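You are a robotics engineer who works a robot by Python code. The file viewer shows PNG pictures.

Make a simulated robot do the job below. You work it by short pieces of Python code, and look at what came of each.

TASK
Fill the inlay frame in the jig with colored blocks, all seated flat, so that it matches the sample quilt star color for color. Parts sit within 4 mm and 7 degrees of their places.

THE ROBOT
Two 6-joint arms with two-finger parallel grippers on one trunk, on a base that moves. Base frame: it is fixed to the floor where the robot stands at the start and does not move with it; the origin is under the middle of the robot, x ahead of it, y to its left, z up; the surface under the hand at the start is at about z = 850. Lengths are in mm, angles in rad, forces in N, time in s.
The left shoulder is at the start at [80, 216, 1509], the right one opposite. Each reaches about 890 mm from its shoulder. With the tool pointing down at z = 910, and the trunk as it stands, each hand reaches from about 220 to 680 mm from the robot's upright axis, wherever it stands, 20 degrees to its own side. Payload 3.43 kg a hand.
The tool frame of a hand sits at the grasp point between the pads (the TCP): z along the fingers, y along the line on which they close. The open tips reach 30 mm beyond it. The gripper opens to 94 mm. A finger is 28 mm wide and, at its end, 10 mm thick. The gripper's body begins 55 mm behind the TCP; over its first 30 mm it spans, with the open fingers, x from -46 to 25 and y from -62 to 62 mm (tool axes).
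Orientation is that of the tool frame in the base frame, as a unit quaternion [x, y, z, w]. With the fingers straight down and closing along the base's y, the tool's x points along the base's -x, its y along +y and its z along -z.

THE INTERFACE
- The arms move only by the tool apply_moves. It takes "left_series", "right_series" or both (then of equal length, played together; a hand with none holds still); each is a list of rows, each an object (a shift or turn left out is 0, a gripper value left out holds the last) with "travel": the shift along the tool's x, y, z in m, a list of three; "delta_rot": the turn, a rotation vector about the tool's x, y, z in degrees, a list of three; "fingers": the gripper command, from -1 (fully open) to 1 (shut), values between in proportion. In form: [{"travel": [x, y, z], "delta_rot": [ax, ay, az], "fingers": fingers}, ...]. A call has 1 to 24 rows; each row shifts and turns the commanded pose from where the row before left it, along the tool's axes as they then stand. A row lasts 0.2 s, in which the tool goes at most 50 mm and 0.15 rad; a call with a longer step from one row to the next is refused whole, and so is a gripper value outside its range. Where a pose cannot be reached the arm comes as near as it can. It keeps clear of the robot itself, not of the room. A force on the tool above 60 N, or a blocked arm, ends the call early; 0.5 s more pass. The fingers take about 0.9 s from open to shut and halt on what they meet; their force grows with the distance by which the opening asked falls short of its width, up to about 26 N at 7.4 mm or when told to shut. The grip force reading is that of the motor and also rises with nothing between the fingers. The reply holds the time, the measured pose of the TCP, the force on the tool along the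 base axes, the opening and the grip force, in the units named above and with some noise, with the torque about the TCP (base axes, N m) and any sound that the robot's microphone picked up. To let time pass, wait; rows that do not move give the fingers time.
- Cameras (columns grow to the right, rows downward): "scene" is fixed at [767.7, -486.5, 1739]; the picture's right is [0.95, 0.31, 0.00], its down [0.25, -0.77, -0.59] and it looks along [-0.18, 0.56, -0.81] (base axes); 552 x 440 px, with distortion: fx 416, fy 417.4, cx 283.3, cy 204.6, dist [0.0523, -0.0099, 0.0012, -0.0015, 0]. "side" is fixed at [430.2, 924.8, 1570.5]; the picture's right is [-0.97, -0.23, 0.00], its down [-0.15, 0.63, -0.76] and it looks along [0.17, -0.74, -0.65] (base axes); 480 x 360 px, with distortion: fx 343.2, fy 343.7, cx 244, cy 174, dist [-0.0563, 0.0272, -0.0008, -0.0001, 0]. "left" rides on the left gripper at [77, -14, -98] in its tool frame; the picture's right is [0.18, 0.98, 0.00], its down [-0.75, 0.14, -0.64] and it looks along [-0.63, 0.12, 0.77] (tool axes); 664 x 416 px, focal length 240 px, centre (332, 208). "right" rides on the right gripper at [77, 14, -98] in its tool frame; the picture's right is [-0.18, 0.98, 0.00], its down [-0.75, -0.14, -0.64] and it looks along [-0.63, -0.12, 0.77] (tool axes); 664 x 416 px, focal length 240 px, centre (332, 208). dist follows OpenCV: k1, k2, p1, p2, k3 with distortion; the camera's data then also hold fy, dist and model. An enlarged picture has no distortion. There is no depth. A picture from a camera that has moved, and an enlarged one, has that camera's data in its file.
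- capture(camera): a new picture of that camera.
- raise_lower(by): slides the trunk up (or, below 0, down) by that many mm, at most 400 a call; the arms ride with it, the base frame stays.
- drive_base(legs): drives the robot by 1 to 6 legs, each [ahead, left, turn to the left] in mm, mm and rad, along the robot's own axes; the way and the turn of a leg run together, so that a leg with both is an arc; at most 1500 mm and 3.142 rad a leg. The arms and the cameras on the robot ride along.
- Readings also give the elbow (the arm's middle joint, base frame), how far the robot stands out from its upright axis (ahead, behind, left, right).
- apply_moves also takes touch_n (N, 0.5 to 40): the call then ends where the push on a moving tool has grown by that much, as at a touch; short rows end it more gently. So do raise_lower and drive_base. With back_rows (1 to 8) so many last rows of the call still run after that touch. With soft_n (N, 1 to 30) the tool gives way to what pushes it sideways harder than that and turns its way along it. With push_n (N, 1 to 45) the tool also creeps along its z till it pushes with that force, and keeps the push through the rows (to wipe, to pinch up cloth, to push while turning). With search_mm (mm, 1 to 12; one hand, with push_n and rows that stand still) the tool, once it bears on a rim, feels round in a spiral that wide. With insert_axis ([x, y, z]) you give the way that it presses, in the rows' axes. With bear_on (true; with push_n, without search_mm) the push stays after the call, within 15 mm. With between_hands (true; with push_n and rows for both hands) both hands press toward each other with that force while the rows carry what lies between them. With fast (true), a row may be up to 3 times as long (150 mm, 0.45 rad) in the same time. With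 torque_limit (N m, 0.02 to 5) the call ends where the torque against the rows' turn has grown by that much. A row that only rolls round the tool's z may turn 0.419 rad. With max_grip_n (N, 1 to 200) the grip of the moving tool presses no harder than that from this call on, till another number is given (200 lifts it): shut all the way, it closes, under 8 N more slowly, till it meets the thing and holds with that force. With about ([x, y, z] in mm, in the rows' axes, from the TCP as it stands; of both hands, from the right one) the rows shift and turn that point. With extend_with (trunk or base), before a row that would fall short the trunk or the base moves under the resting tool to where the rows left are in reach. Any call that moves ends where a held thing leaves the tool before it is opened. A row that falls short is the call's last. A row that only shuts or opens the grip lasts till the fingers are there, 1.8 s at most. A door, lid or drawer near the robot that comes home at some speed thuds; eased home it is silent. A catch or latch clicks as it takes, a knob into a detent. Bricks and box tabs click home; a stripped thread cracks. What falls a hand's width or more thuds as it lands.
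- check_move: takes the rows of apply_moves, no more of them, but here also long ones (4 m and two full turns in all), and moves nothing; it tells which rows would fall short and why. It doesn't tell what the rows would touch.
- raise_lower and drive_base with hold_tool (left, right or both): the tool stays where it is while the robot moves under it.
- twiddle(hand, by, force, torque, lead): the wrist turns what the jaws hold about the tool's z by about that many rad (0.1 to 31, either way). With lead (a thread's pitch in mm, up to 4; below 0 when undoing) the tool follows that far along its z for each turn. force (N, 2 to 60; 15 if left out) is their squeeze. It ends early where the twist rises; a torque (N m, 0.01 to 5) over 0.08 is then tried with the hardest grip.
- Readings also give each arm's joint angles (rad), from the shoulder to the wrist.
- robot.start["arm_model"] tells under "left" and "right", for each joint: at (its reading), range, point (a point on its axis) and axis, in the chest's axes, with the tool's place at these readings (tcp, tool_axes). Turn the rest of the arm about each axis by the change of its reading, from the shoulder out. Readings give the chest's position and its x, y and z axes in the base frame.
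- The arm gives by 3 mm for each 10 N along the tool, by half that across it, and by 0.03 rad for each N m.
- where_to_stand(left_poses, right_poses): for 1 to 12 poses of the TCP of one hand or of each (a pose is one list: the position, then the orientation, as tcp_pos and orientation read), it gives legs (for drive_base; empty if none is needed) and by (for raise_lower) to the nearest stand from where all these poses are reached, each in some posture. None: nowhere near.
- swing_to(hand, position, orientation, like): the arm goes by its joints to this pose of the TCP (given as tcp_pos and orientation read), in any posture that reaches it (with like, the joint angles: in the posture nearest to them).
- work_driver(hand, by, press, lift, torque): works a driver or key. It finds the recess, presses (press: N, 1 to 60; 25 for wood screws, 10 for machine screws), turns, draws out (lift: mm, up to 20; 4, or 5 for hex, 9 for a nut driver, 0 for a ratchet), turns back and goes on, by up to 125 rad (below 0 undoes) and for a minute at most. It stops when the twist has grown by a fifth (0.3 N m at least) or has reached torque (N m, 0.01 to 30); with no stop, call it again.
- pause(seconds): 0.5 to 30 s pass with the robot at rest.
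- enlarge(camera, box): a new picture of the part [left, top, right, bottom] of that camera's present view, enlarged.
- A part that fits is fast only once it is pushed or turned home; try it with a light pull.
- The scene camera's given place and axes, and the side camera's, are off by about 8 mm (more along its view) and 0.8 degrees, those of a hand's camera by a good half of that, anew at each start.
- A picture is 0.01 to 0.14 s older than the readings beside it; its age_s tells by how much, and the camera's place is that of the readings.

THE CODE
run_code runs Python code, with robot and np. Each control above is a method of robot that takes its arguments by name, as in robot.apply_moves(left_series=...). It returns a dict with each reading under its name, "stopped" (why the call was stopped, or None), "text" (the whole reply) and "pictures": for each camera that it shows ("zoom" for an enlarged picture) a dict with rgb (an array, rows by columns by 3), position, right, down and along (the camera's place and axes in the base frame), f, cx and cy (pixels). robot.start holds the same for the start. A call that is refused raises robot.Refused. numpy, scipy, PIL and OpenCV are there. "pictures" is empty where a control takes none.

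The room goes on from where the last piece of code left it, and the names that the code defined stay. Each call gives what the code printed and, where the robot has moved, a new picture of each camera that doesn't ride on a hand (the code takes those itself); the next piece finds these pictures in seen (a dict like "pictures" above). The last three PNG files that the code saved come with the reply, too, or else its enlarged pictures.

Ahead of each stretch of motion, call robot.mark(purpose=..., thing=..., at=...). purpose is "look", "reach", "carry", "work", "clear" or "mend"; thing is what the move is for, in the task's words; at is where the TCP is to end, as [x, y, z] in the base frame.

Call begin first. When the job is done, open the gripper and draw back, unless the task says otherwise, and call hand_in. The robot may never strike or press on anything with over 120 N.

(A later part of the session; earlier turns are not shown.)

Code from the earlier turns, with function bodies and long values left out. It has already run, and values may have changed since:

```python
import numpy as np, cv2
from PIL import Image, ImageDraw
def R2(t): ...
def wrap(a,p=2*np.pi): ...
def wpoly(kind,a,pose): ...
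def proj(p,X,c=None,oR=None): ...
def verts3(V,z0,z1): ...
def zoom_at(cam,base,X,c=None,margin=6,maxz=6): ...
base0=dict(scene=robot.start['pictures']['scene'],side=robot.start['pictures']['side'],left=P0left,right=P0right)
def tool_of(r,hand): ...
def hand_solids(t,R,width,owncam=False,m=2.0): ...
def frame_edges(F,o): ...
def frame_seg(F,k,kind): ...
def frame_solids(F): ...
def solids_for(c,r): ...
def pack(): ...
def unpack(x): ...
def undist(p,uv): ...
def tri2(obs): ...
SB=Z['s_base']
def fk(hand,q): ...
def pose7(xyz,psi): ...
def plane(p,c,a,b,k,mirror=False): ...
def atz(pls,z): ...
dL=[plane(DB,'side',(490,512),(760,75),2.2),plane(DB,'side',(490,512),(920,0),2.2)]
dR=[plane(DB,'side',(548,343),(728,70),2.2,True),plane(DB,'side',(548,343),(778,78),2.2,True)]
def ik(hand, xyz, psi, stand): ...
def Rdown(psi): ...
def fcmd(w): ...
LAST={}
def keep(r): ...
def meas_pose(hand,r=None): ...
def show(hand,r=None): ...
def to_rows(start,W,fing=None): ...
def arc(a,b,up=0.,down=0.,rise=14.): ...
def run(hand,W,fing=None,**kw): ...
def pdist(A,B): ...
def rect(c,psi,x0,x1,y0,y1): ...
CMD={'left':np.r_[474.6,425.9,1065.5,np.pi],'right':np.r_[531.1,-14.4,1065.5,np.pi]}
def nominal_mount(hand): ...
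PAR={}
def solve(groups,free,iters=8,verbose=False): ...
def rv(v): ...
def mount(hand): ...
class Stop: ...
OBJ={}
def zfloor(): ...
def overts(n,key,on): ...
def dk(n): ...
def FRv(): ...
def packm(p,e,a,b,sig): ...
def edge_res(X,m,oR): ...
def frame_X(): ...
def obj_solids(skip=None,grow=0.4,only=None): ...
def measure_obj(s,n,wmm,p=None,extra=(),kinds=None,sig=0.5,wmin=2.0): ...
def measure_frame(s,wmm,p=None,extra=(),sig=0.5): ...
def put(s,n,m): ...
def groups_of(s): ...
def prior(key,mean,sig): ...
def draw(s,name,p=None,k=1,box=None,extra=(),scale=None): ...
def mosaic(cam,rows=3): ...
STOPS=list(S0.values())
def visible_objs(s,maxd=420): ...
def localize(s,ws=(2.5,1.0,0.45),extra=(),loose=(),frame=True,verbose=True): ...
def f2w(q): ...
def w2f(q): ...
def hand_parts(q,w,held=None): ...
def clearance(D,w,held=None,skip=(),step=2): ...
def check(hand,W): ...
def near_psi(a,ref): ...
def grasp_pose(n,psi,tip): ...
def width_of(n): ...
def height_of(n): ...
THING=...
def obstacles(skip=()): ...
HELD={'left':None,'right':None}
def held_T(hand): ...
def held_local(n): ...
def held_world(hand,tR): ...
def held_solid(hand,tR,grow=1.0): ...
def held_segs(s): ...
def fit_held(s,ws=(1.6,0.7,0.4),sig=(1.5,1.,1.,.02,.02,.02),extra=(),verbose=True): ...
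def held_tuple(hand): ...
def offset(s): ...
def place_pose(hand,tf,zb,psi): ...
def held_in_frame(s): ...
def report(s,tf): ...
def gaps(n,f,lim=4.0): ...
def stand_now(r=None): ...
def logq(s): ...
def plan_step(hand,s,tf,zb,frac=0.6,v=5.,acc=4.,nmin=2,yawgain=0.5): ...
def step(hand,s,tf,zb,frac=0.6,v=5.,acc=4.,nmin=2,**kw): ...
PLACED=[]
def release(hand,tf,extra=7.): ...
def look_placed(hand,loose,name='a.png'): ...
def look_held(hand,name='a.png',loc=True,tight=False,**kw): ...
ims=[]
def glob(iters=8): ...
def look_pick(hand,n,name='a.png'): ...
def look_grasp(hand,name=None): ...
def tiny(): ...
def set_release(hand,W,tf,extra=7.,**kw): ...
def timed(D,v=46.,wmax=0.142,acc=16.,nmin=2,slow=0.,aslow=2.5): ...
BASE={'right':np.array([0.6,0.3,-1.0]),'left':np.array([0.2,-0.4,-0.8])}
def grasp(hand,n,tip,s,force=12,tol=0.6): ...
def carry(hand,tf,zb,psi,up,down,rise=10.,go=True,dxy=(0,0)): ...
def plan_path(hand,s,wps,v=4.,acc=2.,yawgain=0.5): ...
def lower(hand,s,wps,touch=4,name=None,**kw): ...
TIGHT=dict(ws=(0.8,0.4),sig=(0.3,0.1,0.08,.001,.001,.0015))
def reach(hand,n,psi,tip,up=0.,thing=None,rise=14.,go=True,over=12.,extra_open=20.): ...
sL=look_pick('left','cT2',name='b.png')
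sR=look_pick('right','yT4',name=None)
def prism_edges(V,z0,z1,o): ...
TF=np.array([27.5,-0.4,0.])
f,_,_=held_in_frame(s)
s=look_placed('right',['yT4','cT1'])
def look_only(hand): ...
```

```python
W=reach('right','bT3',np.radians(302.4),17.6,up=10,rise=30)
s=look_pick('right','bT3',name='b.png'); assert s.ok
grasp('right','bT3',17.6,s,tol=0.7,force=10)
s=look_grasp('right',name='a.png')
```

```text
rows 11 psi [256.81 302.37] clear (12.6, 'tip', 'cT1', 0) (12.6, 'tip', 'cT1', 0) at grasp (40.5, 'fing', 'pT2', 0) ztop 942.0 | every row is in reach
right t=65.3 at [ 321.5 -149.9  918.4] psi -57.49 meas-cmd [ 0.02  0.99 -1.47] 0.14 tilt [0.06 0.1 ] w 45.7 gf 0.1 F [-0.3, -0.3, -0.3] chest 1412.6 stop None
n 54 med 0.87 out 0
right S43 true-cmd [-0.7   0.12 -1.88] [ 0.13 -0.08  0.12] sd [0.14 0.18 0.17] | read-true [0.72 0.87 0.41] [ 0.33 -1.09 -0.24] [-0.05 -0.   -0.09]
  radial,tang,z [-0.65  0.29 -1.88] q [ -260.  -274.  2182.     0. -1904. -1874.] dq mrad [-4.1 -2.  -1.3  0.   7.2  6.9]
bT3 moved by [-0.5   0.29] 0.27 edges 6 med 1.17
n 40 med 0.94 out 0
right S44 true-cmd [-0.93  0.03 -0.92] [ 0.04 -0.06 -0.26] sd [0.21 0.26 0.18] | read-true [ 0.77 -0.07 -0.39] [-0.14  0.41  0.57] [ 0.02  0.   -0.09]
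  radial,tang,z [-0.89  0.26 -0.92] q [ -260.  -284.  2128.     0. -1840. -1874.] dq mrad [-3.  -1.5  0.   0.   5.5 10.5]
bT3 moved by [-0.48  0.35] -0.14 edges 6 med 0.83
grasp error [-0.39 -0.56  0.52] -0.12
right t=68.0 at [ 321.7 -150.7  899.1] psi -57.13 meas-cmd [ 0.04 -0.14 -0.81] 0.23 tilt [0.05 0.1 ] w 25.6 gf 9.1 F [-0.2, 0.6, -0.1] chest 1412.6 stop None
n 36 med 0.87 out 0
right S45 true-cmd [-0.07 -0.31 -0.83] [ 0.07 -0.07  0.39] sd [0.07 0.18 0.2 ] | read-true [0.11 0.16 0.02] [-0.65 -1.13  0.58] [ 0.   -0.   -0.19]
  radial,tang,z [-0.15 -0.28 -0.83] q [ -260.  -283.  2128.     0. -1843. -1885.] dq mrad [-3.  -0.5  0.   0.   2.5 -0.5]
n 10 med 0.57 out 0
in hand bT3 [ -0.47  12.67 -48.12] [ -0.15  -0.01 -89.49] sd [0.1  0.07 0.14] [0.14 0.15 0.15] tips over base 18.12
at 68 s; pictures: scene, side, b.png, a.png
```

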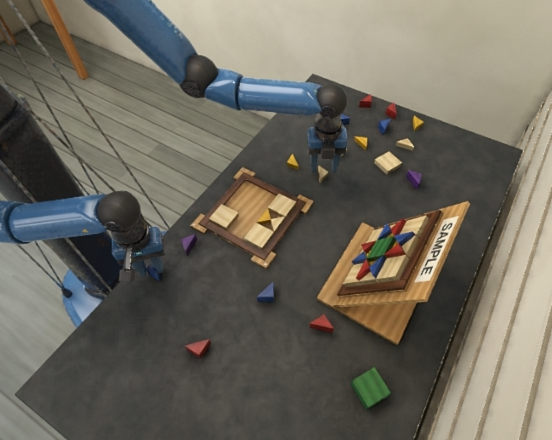

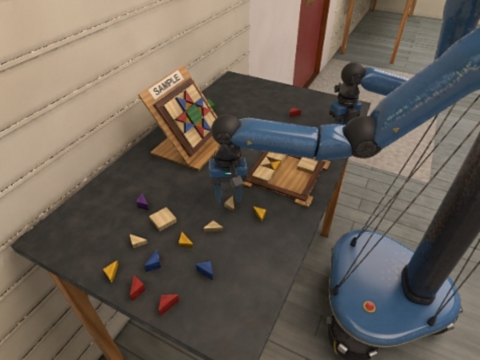

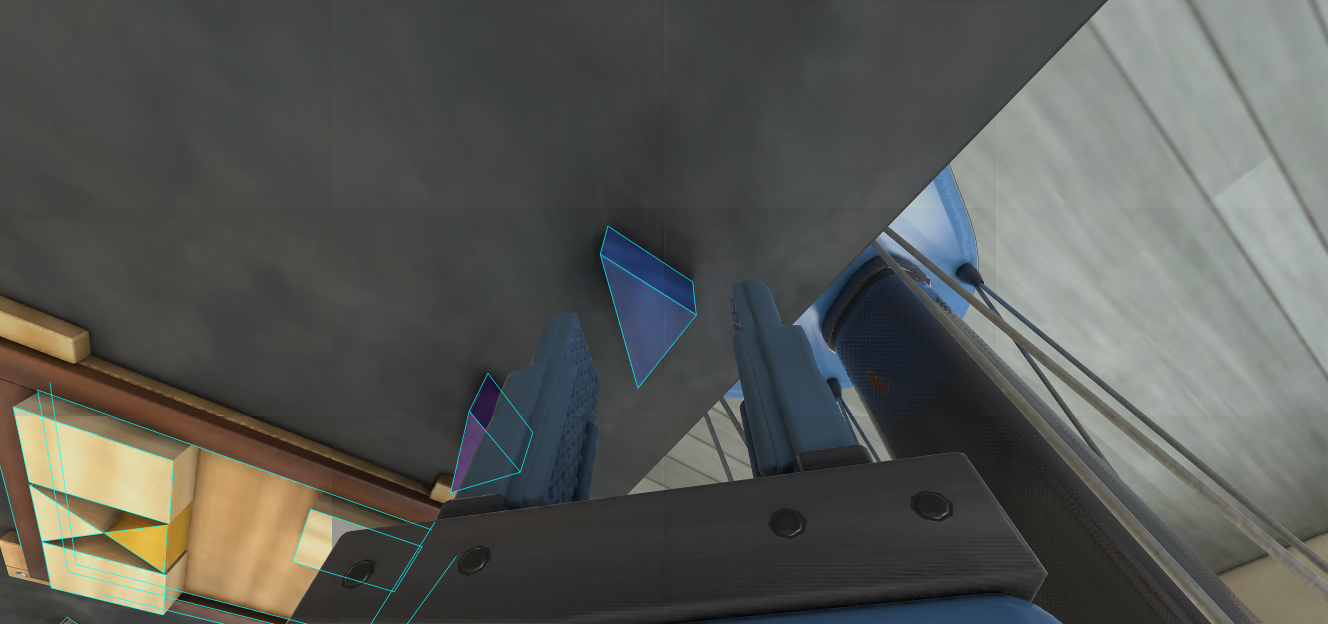

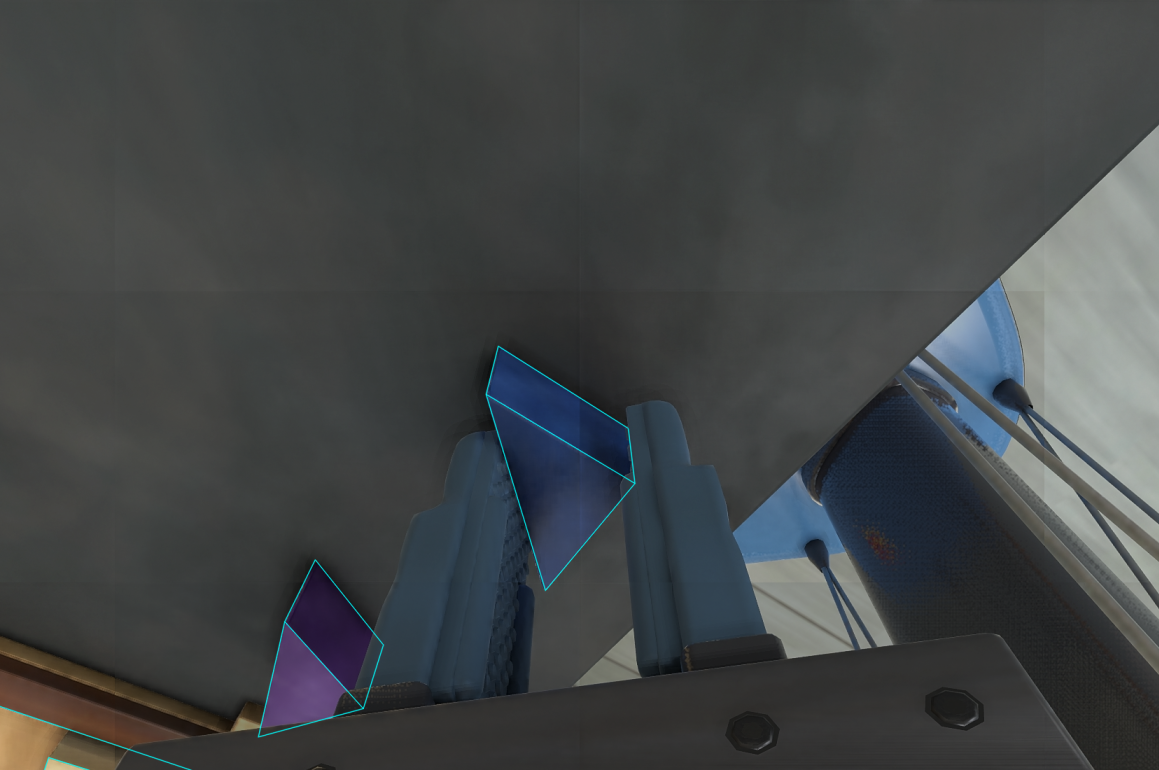

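```python
from scipy.optimize import minimize
def look_fixed(cam,name=None,loose=()):
    s=Stop(cam,base0[cam],read=dict(LAST)); X=verts3(wpoly('S',170,PAR['FP']),zfloor(),zfloor()+26)
    s.p=zoom_at(cam,base0[cam],X,PAR['C'+cam],margin=2)
    for n in OBJ:
        if OBJ[n] is not None and OBJ[n][1]=='floor': put(s,n,measure_obj(s,n,0.9))
    put(s,'F',measure_frame(s,0.9)); STOPS.append(s)
    if name: draw(s,name,k=2)
    return s
def listing():
    for n in PLACED:
        if OBJ[n] is None: continue
        f=w2f(PAR[OBJ[n][0]]); print(n,f[:2],round(np.degrees(wrap(f[2],np.pi/2)),2),gaps(n,f,2.5))
def best_slot(n,tf):
    tf=np.array(tf,float)
    def cost(x):
        g=np.array(list(gaps_raw(n,tf+[x[0],x[1],x[2]/26]).values())); return np.log(np.exp(-g*8).sum())/8+0.02*x[2]**2+0.01*(x[0]**2+x[1]**2)
    r=minimize(cost,np.zeros(3),method='Nelder-Mead',options=dict(initial_simplex=np.vstack([np.zeros(3),np.eye(3)*0.4]),xatol=.01,fatol=1e-4)); f=tf+[r.x[0],r.x[1],r.x[2]/26]
    print('slot',f[:2],np.degrees(wrap(f[2],np.pi/2)).round(2),gaps(n,f,2.5)); return f
def gaps_raw(n,f):
    V=wpoly(n[1],53.2 if n[1]=='S' else 52.07,f); out={}
    for k in range(4): out[k]=81.4-(V@np.array([np.cos(k*np.pi/2),np.sin(k*np.pi/2)])).max()
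    for m in OBJ:
        if m!=n and OBJ[m] is not None and OBJ[m][1]=='floor': out[m]=pdist(V,wpoly(m[1],53.2 if m[1]=='S' else 52.07,w2f(PAR[OBJ[m][0]])))
    return out
def cellpose(k,kind):
    a=k*np.pi/2
    loc=dict(c=(81.05,0,np.pi),y=(27.4,0,0),b=(54.3,26.8,-np.pi/2),r=(54.3,-26.8,np.pi/2))[kind]
    return np.r_[R2(a)@loc[:2],loc[2]+a]
look_fixed('scene','b.png'); glob(5); listing()
TF=best_slot('bT3',cellpose(0,'b'))
def carry(hand,tf,zb,psi,up,down,rise=10.,go=True,dxy=(0,0),settle=3,base=None):
    tf=np.array(tf,float); b=place_pose(hand,tf+np.r_[dxy,0],zb,psi); b[:3]-=BASE[hand] if base is None else base; n=HELD[hand]
    D=arc(CMD[hand],b,up=up,down=down,rise=rise); W=timed(D,slow=min(down,9),aslow=1.8); c=check(hand,W)
    w=LAST[hand+'_grip_width']; c1=clearance(D[20:220],w,held_tuple(hand)); c2=clearance(D[220:],w,held_tuple(hand))
    print('rows',len(W),'psi',np.degrees([CMD[hand][3],b[3]]),'clear arc',c1,'end',c2,'ztop',D[:,2].max().round(),'|',c['text'][:400])
    if go:
        assert c1[0]>6 and c2[0]>2.5 and 'every row is in reach' in c['text']
        robot.mark(purpose='carry',thing=THING[n[:2]],at=[float(v) for v in place_pose(hand,tf,0,psi)[:3]]); run(hand,np.vstack([W]+[W[-1:]]*settle)); show(hand)
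    return W
W=carry('right',TF,19.5,np.radians(346.8),up=30,down=8,rise=10,base=np.array([-0.4,0.1,-1.8]))
s=look_held('right',**TIGHT); report(s,TF)
```

```text
n 1916 med 0.59 out 18
Cscene [-3.41 -4.18 -4.17  0.36 -0.48  0.15] +- [0.46 0.39 0.43 0.02 0.02 0.02]
Cside [ 5.13  1.14 -3.29 -0.27  0.11 -0.1 ] +- [0.65 0.48 0.52 0.03 0.04 0.03]
Cleft [-2.55 -2.09 -1.86 -0.19 -0.43 -0.34] +- [0.12 0.12 0.21 0.03 0.03 0.03]
Cright [ 1.3   3.39 -4.11  0.32  0.    0.25] +- [0.11 0.11 0.16 0.02 0.02 0.03]
zt [850.32] +- [0.16]
FP [484.83  79.28 -13.25] +- [0.11 0.11 0.03]
FD [ 81.52 100.83   6.12  11.45] +- [0.03 0.04 0.03 0.04]
DSl [53.34 15.51] +- [0.02 0.02]
DSh [53.15 25.83] +- [0.06 0.05]
DTl [52.16 15.63] +- [0.03 0.02]
DTh [51.73 25.91] +- [0.03 0.02]
pad [13.89] +- [0.08]
gap [0.93] +- [0.09]
cS3 [-54.32 -53.59] 0.27 {'near': 0.35, 'right': 1.09}
cS4 [ 54.47 -54.46] -0.05 {'far': 0.31, 'right': 0.32, 'cT1': 2.13, 'yT4': 1.29}
cS1 [54.55 54.12] -0.24 {'far': 0.14, 'left': 0.57, 'cT1': 1.09, 'yT4': 2.1}
cT1 [81.01  0.29] 0.25 {'far': 0.28, 'cS1': 1.09, 'yT4': 0.79, 'cS4': 2.13}
yT4 [28.55 -0.51] -0.11 {'cT1': 0.79, 'cS1': 2.1, 'cS4': 1.29}
slot [54.3  26.84] -0.19 {'far': 1.07, 'cT1': 0.71, 'cS1': 0.66, 'yT4': 0.7}
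rows 13 psi [302.64 346.06] clear arc (13.7, 'held', 'yT4', 199) end (5.7, 'held', 'yT4', 19) ztop 941.0 | every row is in reach
right t=71.3 at [542.   79.5 922.4] psi -14.25 meas-cmd [ 0.36 -0.95 -3.45] -0.31 tilt [-0.24 -0.09] w 25.5 gf 8.8 F [0.4, -0.4, -0.6] chest 1412.6 stop None
n 10 med 0.92 out 0
in hand bT3 [ -0.66  12.69 -48.13] [ -0.19  -0.03 -89.54] sd [0.07 0.04 0.08] [0.05 0.06 0.08] tips over base 18.13
n 66 med 0.68 out 0
right S46 true-cmd [-0.34  0.09 -2.24] [-0.24  0.17 -0.21] sd [0.04 0.04 0.04] | read-true [ 0.69 -1.04 -1.21] [ 0.12 -0.77  0.24] [ 0.06 -0.04  0.02]
held at [54.13 26.64] err [-0.16 -0.2  -0.26] base over floor 18.99 corners [19.2  18.95 19.02]
gaps {'far': 1.23, 'cT1': 0.6, 'cS1': 0.79, 'yT4': 0.36}
  radial,tang,z [-0.24  0.25 -2.24] q [ -569.   581.  1105.     0. -1688. -2327.] dq mrad [ -0.7   6.1 -13.8   0.    5.7   3.9]
at 71 s; pictures: scene, side, b.png, a.png
```

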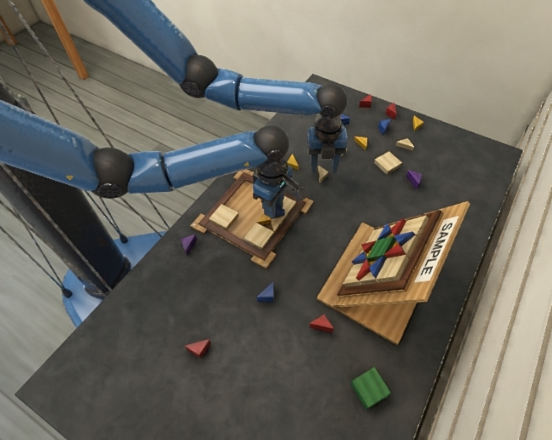

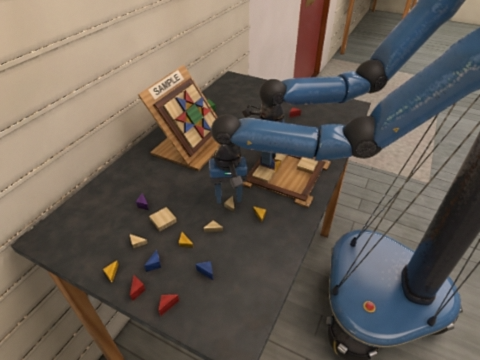

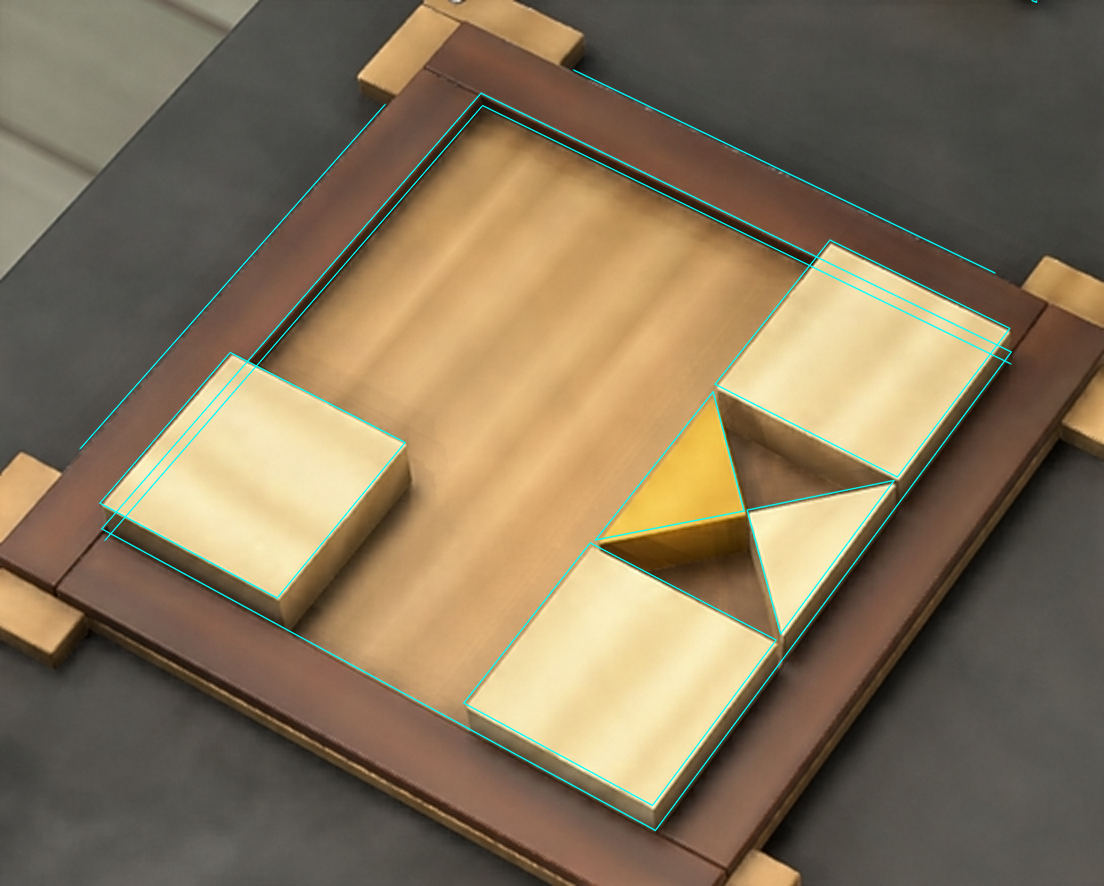

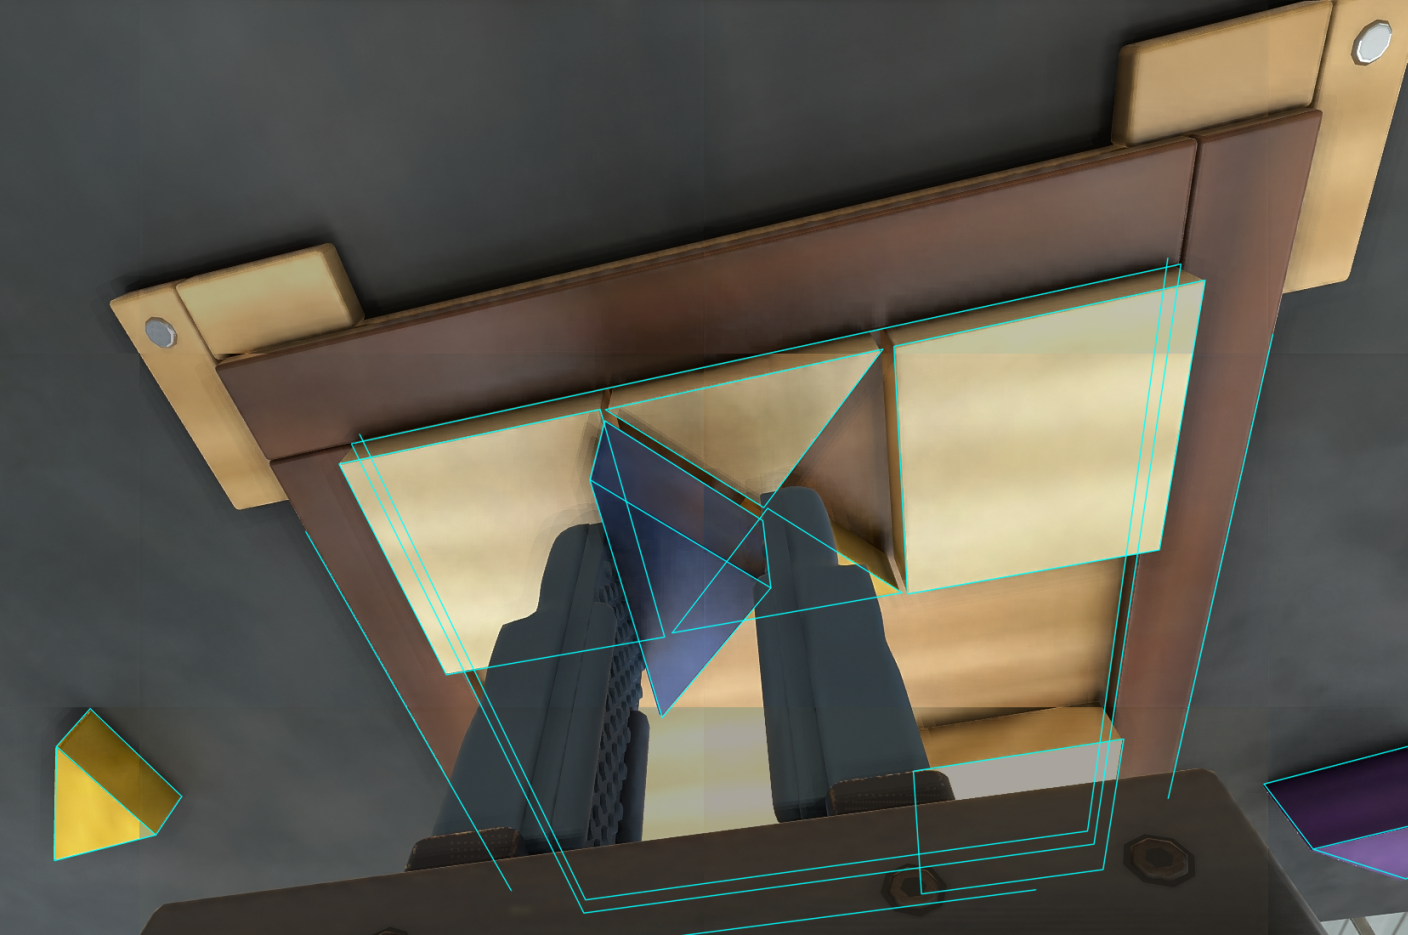

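```python
def insert(hand,s,tf,zend,touch=2.5,name=None,rim=16.,gain=1.0,settle=0):
    f,z,Rp=held_in_frame(s); n=HELD[hand]; a=CMD[hand].copy(); q=PAR['H'+hand]
    dth=wrap(tf[2]-f[2],np.pi/2 if n[1]=='S' else 2*np.pi); dth=np.sign(dth)*max(0,abs(dth)-np.radians(0.3))
    dxy=gain*R2(PAR['FP'][2])@(np.array(tf[:2])-f[:2])-(R2(a[3]+dth)-R2(a[3]))@q[:2]
    zs=list(np.linspace(z,rim+0.8,max(1,int(np.ceil((z-rim-0.8)/1.6)))+1)[1:]) if z>rim+1.2 else []
    k=max(1,len(zs)); z0=min(z,rim+0.8); zs+=[z0-1.2,z0-2.6]
    rest=zs[-1]-zend
    if rest>0.3:
        m=max(1,int(np.ceil(rest/3.2))); u=np.arange(1,m+1)/m; zs+=list(zs[-1]-rest*(0.5*u+0.5*(3*u**2-2*u**3)))
    W=[a+np.r_[dxy*min(1,(i+1)/k),zz-z,dth*min(1,(i+1)/k)] for i,zz in enumerate(zs)]; W+=[W[-1]]*settle
    print('insert',dxy,np.degrees(dth).round(2),np.round(zs,1))
    r=run(hand,W,touch_n=touch); show(hand)
    s=look_held(hand,name=name,**TIGHT); s.err=report(s,tf); s.stopped=r['stopped']
    if name is None: tiny()
    return s
s=insert('right',s,TF,0.3,name='a.png')
```

```text
insert [0.2  0.16] 0.0 [17.9 16.8 15.6 14.2 12.1  9.   5.5  2.4  0.3]
right t=73.5 at [543.   81.8 905.3] psi -14.25 meas-cmd [ 1.15  1.19 -1.87] -0.31 tilt [-0.24 -0.09] w 25.5 gf 9.5 F [-0.1, 0.5, 0.3] chest 1412.6 stop None
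n 8 med 0.49 out 0
in hand bT3 [ -0.67  12.75 -48.14] [ -0.2   -0.04 -89.57] sd [0.07 0.05 0.08] [0.06 0.06 0.07] tips over base 18.14
n 58 med 0.94 out 1
right S47 true-cmd [-0.67  0.26 -1.94] [-0.25  0.22 -0.21] sd [0.03 0.04 0.03] | read-true [1.82 0.93 0.07] [ 0.88 -0.49 -0.15] [ 0.12 -0.01  0.08]
held at [53.88 26.97] err [-0.41  0.13 -0.28] base over floor 0.59 corners [0.82 0.54 0.64]
gaps {'far': 1.48, 'cT1': 1.0, 'cS1': 0.44, 'yT4': 0.41}
  radial,tang,z [-0.43  0.57 -1.94] q [ -571.   583.  1044.     0. -1630. -2327.] dq mrad [ -2.7   5.6 -12.1   0.    3.5   3.9]
at 74 s; pictures: scene, side, a.png
```

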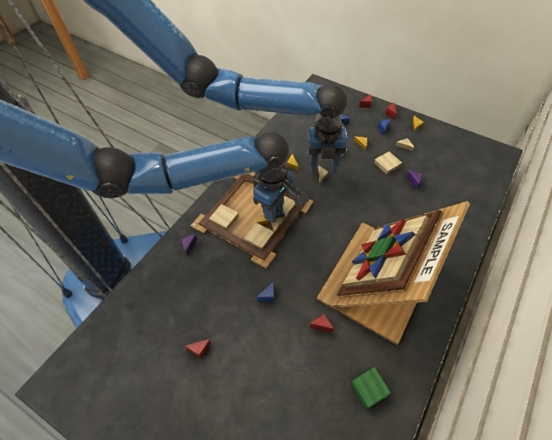

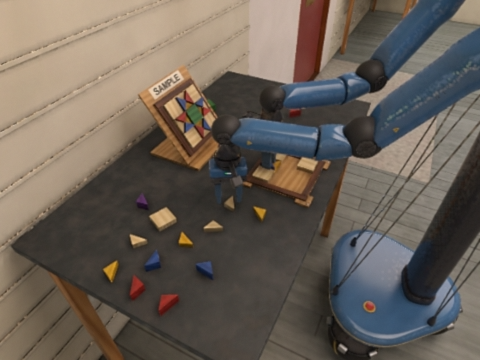

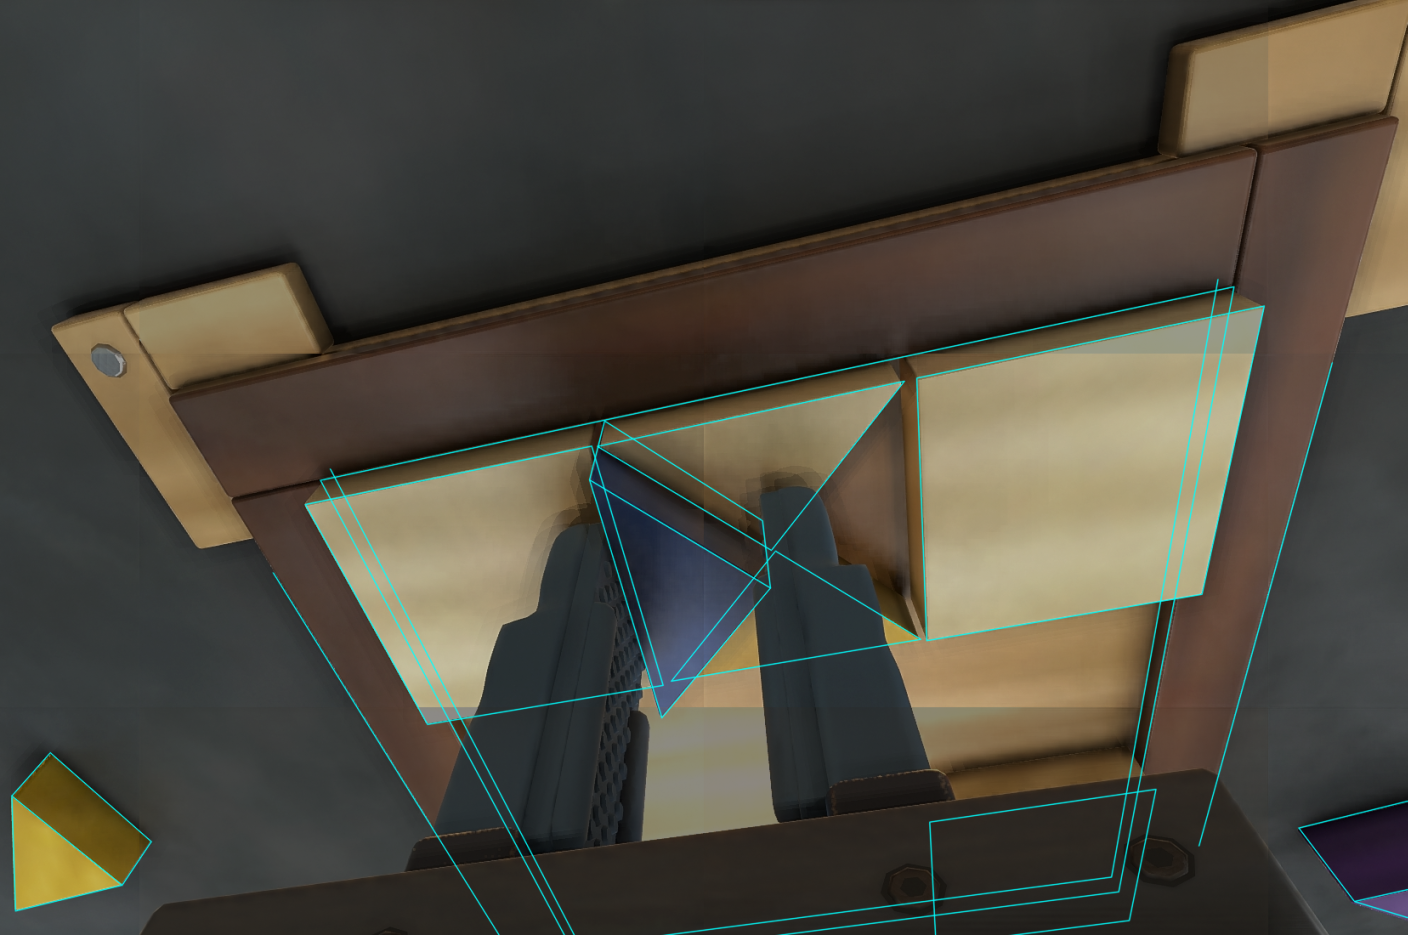

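```python
W=plan_path('right',s,[(TF+[-0.05,0.15,0],-0.1)])
set_release('right',W,TF,extra=7)
s=look_placed('right',['bT3','yT4','cT1']); logq(s)
far=dict(left=[('cS2',7.8),('cT3',7.8),('cT4',7.8),('yT2',10.7),('yT3',10.7),('bT1',18),('bT2',18),('rT1',18),('rT2',18)],right=[('gS1',17.6),('bT4',18),('rT3',18),('rT4',18)])
nrm=np.array([0.9736,-0.2282]); stays=np.array([(147,90),(124,39),(111,116),(77,-133),(64,-163)])
def evalstand(st,verbose=False):
    Dm=0;w={}
    for hd in far:
        for n,tip in far[hd]:
            q,Dd=ik(hd,grasp_pose(n,0,tip),0,st); w[n]=round(Dd); Dm=max(Dm,Dd)
    edge=304.3-1.5-((stays@R2(st[2]).T+st[:2])@nrm).max()
    q6=0;rmin=999
    for hd in far:
        for a in(-54,0,54):
            for b in(-54,0,54):
                p=f2w([a,b,0]); q,Dd=ik(hd,[p[0],p[1],942],0,st); q6=max(q6,-q[5]); rmin=min(rmin,np.sqrt(Dd**2-(st[3]-1147)**2))
    if verbose: print(w)
    return Dm,edge,q6,rmin
best=[]
for hdg in np.radians(np.arange(-10,31,2.5)):
    for x in np.arange(150,260,5):
        for y in np.arange(100,260,5):
            st=np.array([x,y,hdg,1412.6])
            if 302.8-((stays@R2(hdg).T+st[:2])@nrm).max()<28: continue
            Dm=max(ik(hd,grasp_pose(n,0,tip),0,st)[1] for hd,n,tip in(('left','yT3',10.7),('left','cT4',7.8),('left','rT2',18),('right','gS1',17.6)))
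            best.append((Dm,x,y,np.degrees(hdg)))
best.sort()
for b in best[:8]: print(np.round(b,1),np.round(evalstand(np.array([b[1],b[2],np.radians(b[3]),1412.6])),2))
b=min([b for b in best if abs(b[3])<0.1]); print(b,evalstand(np.array([b[1],b[2],0,1412.6]),True))
```

```text
path [ 0.36 -0.07 -0.69] 0.03 2
right t=74.0 at [543.3  81.8 904.9] psi -14.14 meas-cmd [ 1.09  1.26 -1.57] -0.22 tilt [-0.24 -0.09] w 25.5 gf 9.0 F [-0.4, -0.5, -0.3] chest 1412.6 stop None
right t=75.1 at [543.3  81.7 904.9] psi -14.14 meas-cmd [ 1.09  1.16 -1.57] -0.22 tilt [-0.36 -0.07] w 35.7 gf 0.2 F [-0.1, -0.8, -0.2] chest 1412.6 stop None
n 70 med 0.69 out 0
right S48 true-cmd [-0.64  0.23 -1.62] [-0.28  0.26 -0.2 ] sd [0.04 0.04 0.04] | read-true [1.73 0.93 0.05] [ 0.76 -0.63 -0.15] [ 0.14 -0.04  0.06]
bT3 at [54.79 27.21] -0.6 {'far': 0.57, 'cT1': 0.55, 'cS1': 0.14, 'yT4': 1.27}
yT4 at [28.6  -0.51] -0.67 {'cT1': 0.74, 'cS1': 2.1, 'bT3': 1.27, 'cS4': 1.29}
cT1 at [81.19  0.1 ] 0.88 {'far': -0.19, 'cS1': 1.28, 'bT3': 0.55, 'yT4': 0.74, 'cS4': 1.95}
  radial,tang,z [-0.42  0.54 -1.62] q [ -569.   583.  1040.     0. -1628. -2327.] dq mrad [ -1.1   4.5 -12.    0.    2.5   4.9]
[670.7 210.  195.    5. ] [670.69  28.17   2.   123.28]
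[672.4 210.  200.    5. ] [672.43  29.31   2.   121.26]
[674.2 210.  205.    5. ] [674.2   30.45   2.   119.41]
[674.2 210.  220.    7.5] [674.23  29.52   1.99 105.26]
[674.3 210.  215.    7.5] [674.28  28.38   1.99 106.44]
[674.8 205.  195.    5. ] [674.78  33.04   2.   127.83]
[675.2 205.  190.    5. ] [675.2   31.9    2.   129.94]
[675.7 215.  220.    5. ] [675.7   29.01   1.99 110.15]
{'cS2': 608, 'cT3': 492, 'cT4': 646, 'yT2': 541, 'yT3': 684, 'bT1': 481, 'bT2': 584, 'rT1': 564, 'rT2': 614, 'gS1': 686, 'bT4': 457, 'rT3': 562, 'rT4': 443}
(np.float64(685.6195510067098), np.int64(190), np.int64(145), np.float64(0.0)) (np.float64(685.6195510067098), np.float64(28.323800000000006), np.float64(2.0001916183725337), np.float64(186.0653490051768))
at 75 s; pictures: scene, side, a.png
```

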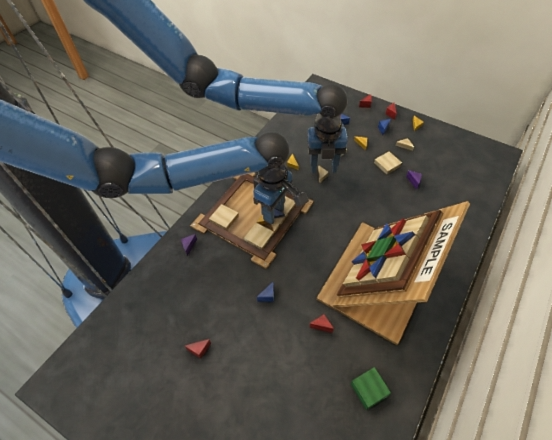

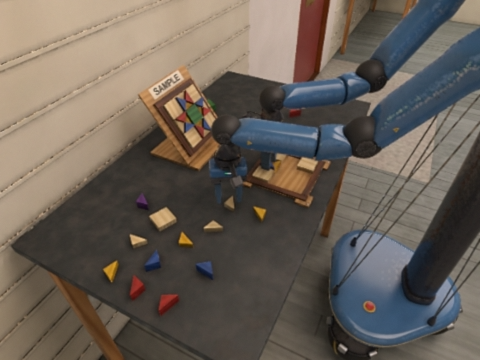

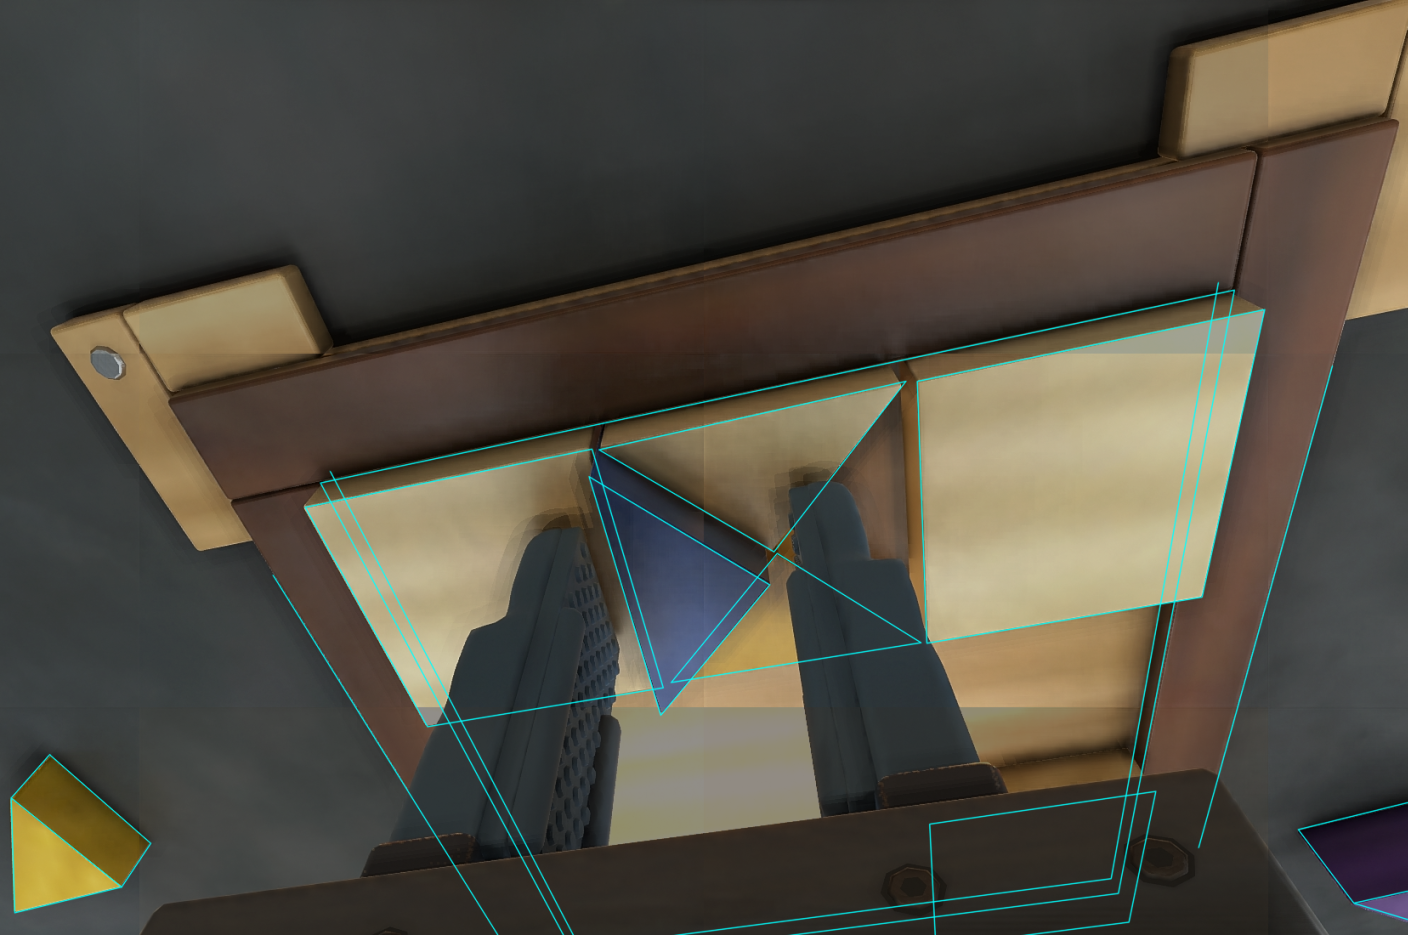

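```python
def refit(ns,iters=5):
    keys=[OBJ[n][0] for n in ns]
    ss=[x for x in STOPS if any(k[0]!='F' and k[1] in keys for k in x.meas)]
    solve([g for x in ss for g in groups_of(x)],keys+[x.id for x in ss if x.id],iters)
refit(PLACED); listing()
hyp={}
for nm,pl,sg in (('L00',[dL[0],sL[0]],1),('L11',[dL[1],sL[1]],1),('L01',[dL[0],sL[1]],1),('L10',[dL[1],sL[0]],1),('R00',[dR[0],sR[0]],-1),('R11',[dR[1],sR[1]],-1),('R01',[dR[0],sR[1]],-1),('R10',[dR[1],sR[0]],-1)):
    hyp[nm]=np.array([np.r_[atz(pl,z)[0]*[1,sg],z] for z in(330,1050)])
ims=[]
for sid in('S43','S25'):
    x=[q for q in STOPS if q.id==sid][0]; im=x.p['rgb'].copy(); oR=x.oR()
    for nm,(A,B) in hyp.items():
        X=np.linspace(A,B,30); ok=((X-oR[0])@oR[1][2])>20; uv=proj(x.p,X[ok],oR=oR)
        for q in uv: 
            if np.abs(q).max()<5000: cv2.circle(im,tuple(int(v) for v in q),4,(255,0,0) if nm[1]==nm[2] else (0,255,0),-1)
    ims.append(cv2.resize(im,None,fx=.55,fy=.55,interpolation=cv2.INTER_AREA))
Image.fromarray(ims[0]).save('a.png');Image.fromarray(ims[1]).save('b.png')
```

```text
cS3 [-54.32 -53.58] 0.27 {'near': 0.35, 'right': 1.09}
cS4 [ 54.46 -54.44] -0.06 {'far': 0.31, 'right': 0.34, 'cT1': 2.09, 'yT4': 1.29}
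cS1 [54.56 54.15] -0.19 {'far': 0.15, 'left': 0.56, 'cT1': 1.17, 'bT3': 0.09, 'yT4': 2.09}
cT1 [81.03  0.26] 0.4 {'far': 0.19, 'cS1': 1.17, 'bT3': 0.56, 'yT4': 0.73, 'cS4': 2.09}
yT4 [28.56 -0.49] -0.14 {'cT1': 0.73, 'cS1': 2.09, 'bT3': 1.17, 'cS4': 1.29}
bT3 [54.74 27.28] -0.6 {'far': 0.63, 'cT1': 0.56, 'cS1': 0.09, 'yT4': 1.17}
Traceback (most recent call last):
  File "code57", line 8, in <module>
    for nm,pl,sg in (('L00',[dL[0],sL[0]],1),('L11',[dL[1],sL[1]],1),('L01',[dL[0],sL[1]],1),('L10',[dL[1],sL[0]],1),('R00',[dR[0],sR[0]],-1),('R11',[dR[1],sR[1]],-1),('R01',[dR[0],sR[1]],-1),('R10',[dR[1],sR[0]],-1)):
                                   ~~^^^
TypeError: 'Stop' object is not subscriptable
at 75 s; pictures: none, as the robot has not moved
```

```python
pL=[plane(SB,'scene',(578,203),(692,380),2),plane(SB,'scene',(482,217),(668,408),2)]
pR=[plane(SB,'scene',(60,128),(470,618),2,True),plane(SB,'scene',(0,210),(455,640),2,True)]
hyp={}
for nm,pl,sg in (('L00',[dL[0],pL[0]],1),('L11',[dL[1],pL[1]],1),('L01',[dL[0],pL[1]],1),('L10',[dL[1],pL[0]],1),('R00',[dR[0],pR[0]],-1),('R11',[dR[1],pR[1]],-1),('R01',[dR[0],pR[1]],-1),('R10',[dR[1],pR[0]],-1)):
    hyp[nm]=np.array([np.r_[atz(pl,z)[0]*[1,sg],z] for z in(330,1050)])
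ims=[]
for sid in('S43','S25'):
    x=[q for q in STOPS if q.id==sid][0]; im=x.p['rgb'].copy(); oR=x.oR()
    for nm,(A,B) in hyp.items():
        X=np.linspace(A,B,30); ok=((X-oR[0])@oR[1][2])>20; uv=proj(x.p,X[ok],oR=oR)
        for q in uv: 
            if np.abs(q).max()<5000: cv2.circle(im,tuple(int(v) for v in q),4,(255,0,0) if nm[1]==nm[2] else (0,255,0),-1)
    ims.append(cv2.resize(im,None,fx=.55,fy=.55,interpolation=cv2.INTER_AREA))
Image.fromarray(ims[0]).save('a.png');Image.fromarray(ims[1]).save('b.png')
print(hyp)
```

```text
{'L00': array([[ 218.14,  102.76,  330.  ],
       [ 116.75,   84.27, 1050.  ]]), 'L11': array([[ 218.07,  104.96,  330.  ],
       [  19.83,   43.53, 1050.  ]]), 'L01': array([[ 218.93,  104.52,  330.  ],
       [  84.  ,   11.28, 1050.  ]]), 'L10': array([[ 217.18,  103.47,  330.  ],
       [  66.24,  121.67, 1050.  ]]), 'R00': array([[ 152.56, -160.62,  330.  ],
       [  45.05, -121.14, 1050.  ]]), 'R11': array([[ 151.1 , -162.  ,  330.  ],
       [ -37.2 , -139.41, 1050.  ]]), 'R01': array([[ 151.82, -162.27,  330.  ],
       [  26.11, -163.11, 1050.  ]]), 'R10': array([[ 152.04, -160.36,  330.  ],
       [ -11.05,  -93.72, 1050.  ]])}
at 75 s; pictures: a.png, b.png
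```

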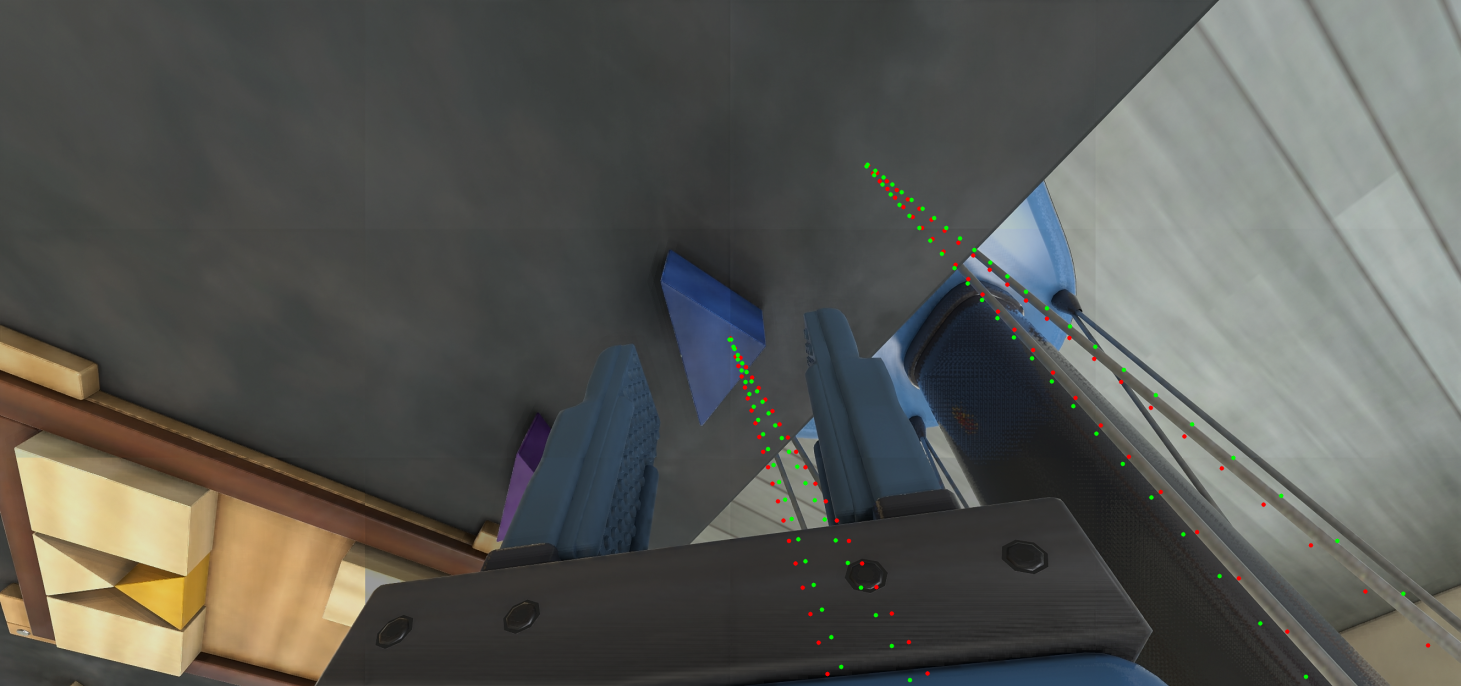

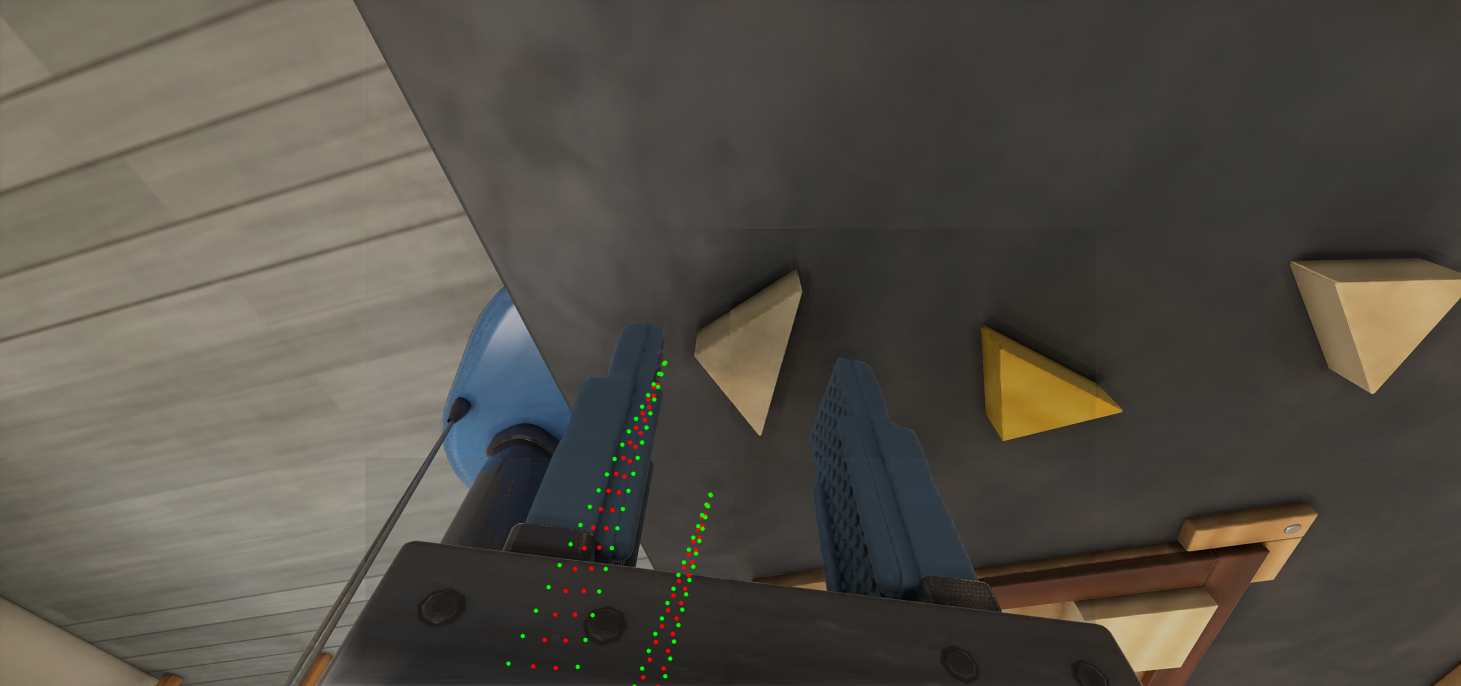

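```python
def goto(hand,b,up,rise,purpose,thing,w=None,go=True,down=0.):
    b=np.array(b,float); D=arc(CMD[hand],b,up=up,down=down,rise=rise); W=timed(D); c=check(hand,W); w0=LAST[hand+'_grip_width']
    c1=clearance(D[20 if up>0 else 0:],w0,held_tuple(hand) if HELD[hand] else None); print('rows',len(W),c1,c['text'][:300])
    fing=None
    if w is not None:
        k=min(int(np.argmax(W[:,2]>CMD[hand][2]+up-1))+1,len(W)-1); fing=[None]*k+[fcmd(w)]*(len(W)-k)
    if go:
        assert c1[0]>4.5 and 'every row is in reach' in c['text']
        robot.mark(purpose=purpose,thing=thing,at=[float(v) for v in b[:3]]); run(hand,W,fing); show(hand)
goto('right',[468,-455,940,np.radians(300)],up=15,rise=0,purpose='clear',thing='blue triangle block',w=73)
s=look_pick('left','cT2',name=None); assert s.ok
grasp('left','cT2',7.8,s,tol=1.0,force=10)
s=look_grasp('left',name='a.png')
```

```text
rows 15 (9.1, 'tip', 'bT3', 0) every row is in reach
right t=78.5 at [ 467.  -457.8  937.8] psi -59.85 meas-cmd [-1.  -2.8 -2.2] 0.15 tilt [0.16 0.04] w 72.6 gf 0.0 F [0.1, -0.5, 0.2] chest 1412.6 stop None
n 76 med 0.9 out 2
left S49 true-cmd [-0.21 -0.65 -1.21] [-0.12 -0.27 -0.18] sd [0.03 0.02 0.02] | read-true [1.49 0.63 0.44] [-0.86 -0.71  0.79] [ 0.01  0.09 -0.02]
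  radial,tang,z [-0.27 -0.62 -1.21] q [   91.   567.  1080.     2. -1644. -1323.] dq mrad [ 3.2 -1.   0.7  2.   3.4 -5.5]
cT2 moved by [-0.05  0.01] -0.02 edges 5 med 0.8
n 70 med 0.83 out 1
left S50 true-cmd [-0.96 -1.43 -1.88] [-0.1  -0.21 -0.04] sd [0.02 0.02 0.02] | read-true [0.42 0.95 0.55] [-0.79  0.05  0.44] [0.1  0.08 0.  ]
  radial,tang,z [-1.08 -1.34 -1.88] q [   89.   572.  1004.     2. -1574. -1314.] dq mrad [ 0.6 -4.1  2.6  2.   3.5 -2.4]
cT2 moved by [ 0.01 -0.02] -0.03 edges 5 med 0.7
grasp error [-0.86 -0.89 -0.97] -0.01
left t=81.3 at [623.8 264.5 888.2] psi 109.79 meas-cmd [-0.44 -0.49 -0.82] -0.06 tilt [0.16 0.03] w 25.8 gf 8.4 F [0.8, 0.2, -0.1] chest 1412.6 stop None
n 60 med 0.96 out 1
left S51 true-cmd [-0.77 -1.39 -1.35] [-0.09 -0.17 -0.05] sd [0.02 0.02 0.02] | read-true [0.34 0.9  0.53] [-0.76  0.02  0.37] [ 0.1   0.08 -0.  ]
  radial,tang,z [-0.89 -1.31 -1.35] q [   89.   574.  1004.     2. -1576. -1314.] dq mrad [ 0.6 -2.1  2.6  2.   1.5 -2.4]
n 8 med 0.55 out 0
in hand cT2 [  1.    13.07 -37.27] [ -0.05  -0.18 -89.81] sd [0.11 0.06 0.14] [0.16 0.15 0.15] tips over base 7.27
at 81 s; pictures: scene, side, a.png
```

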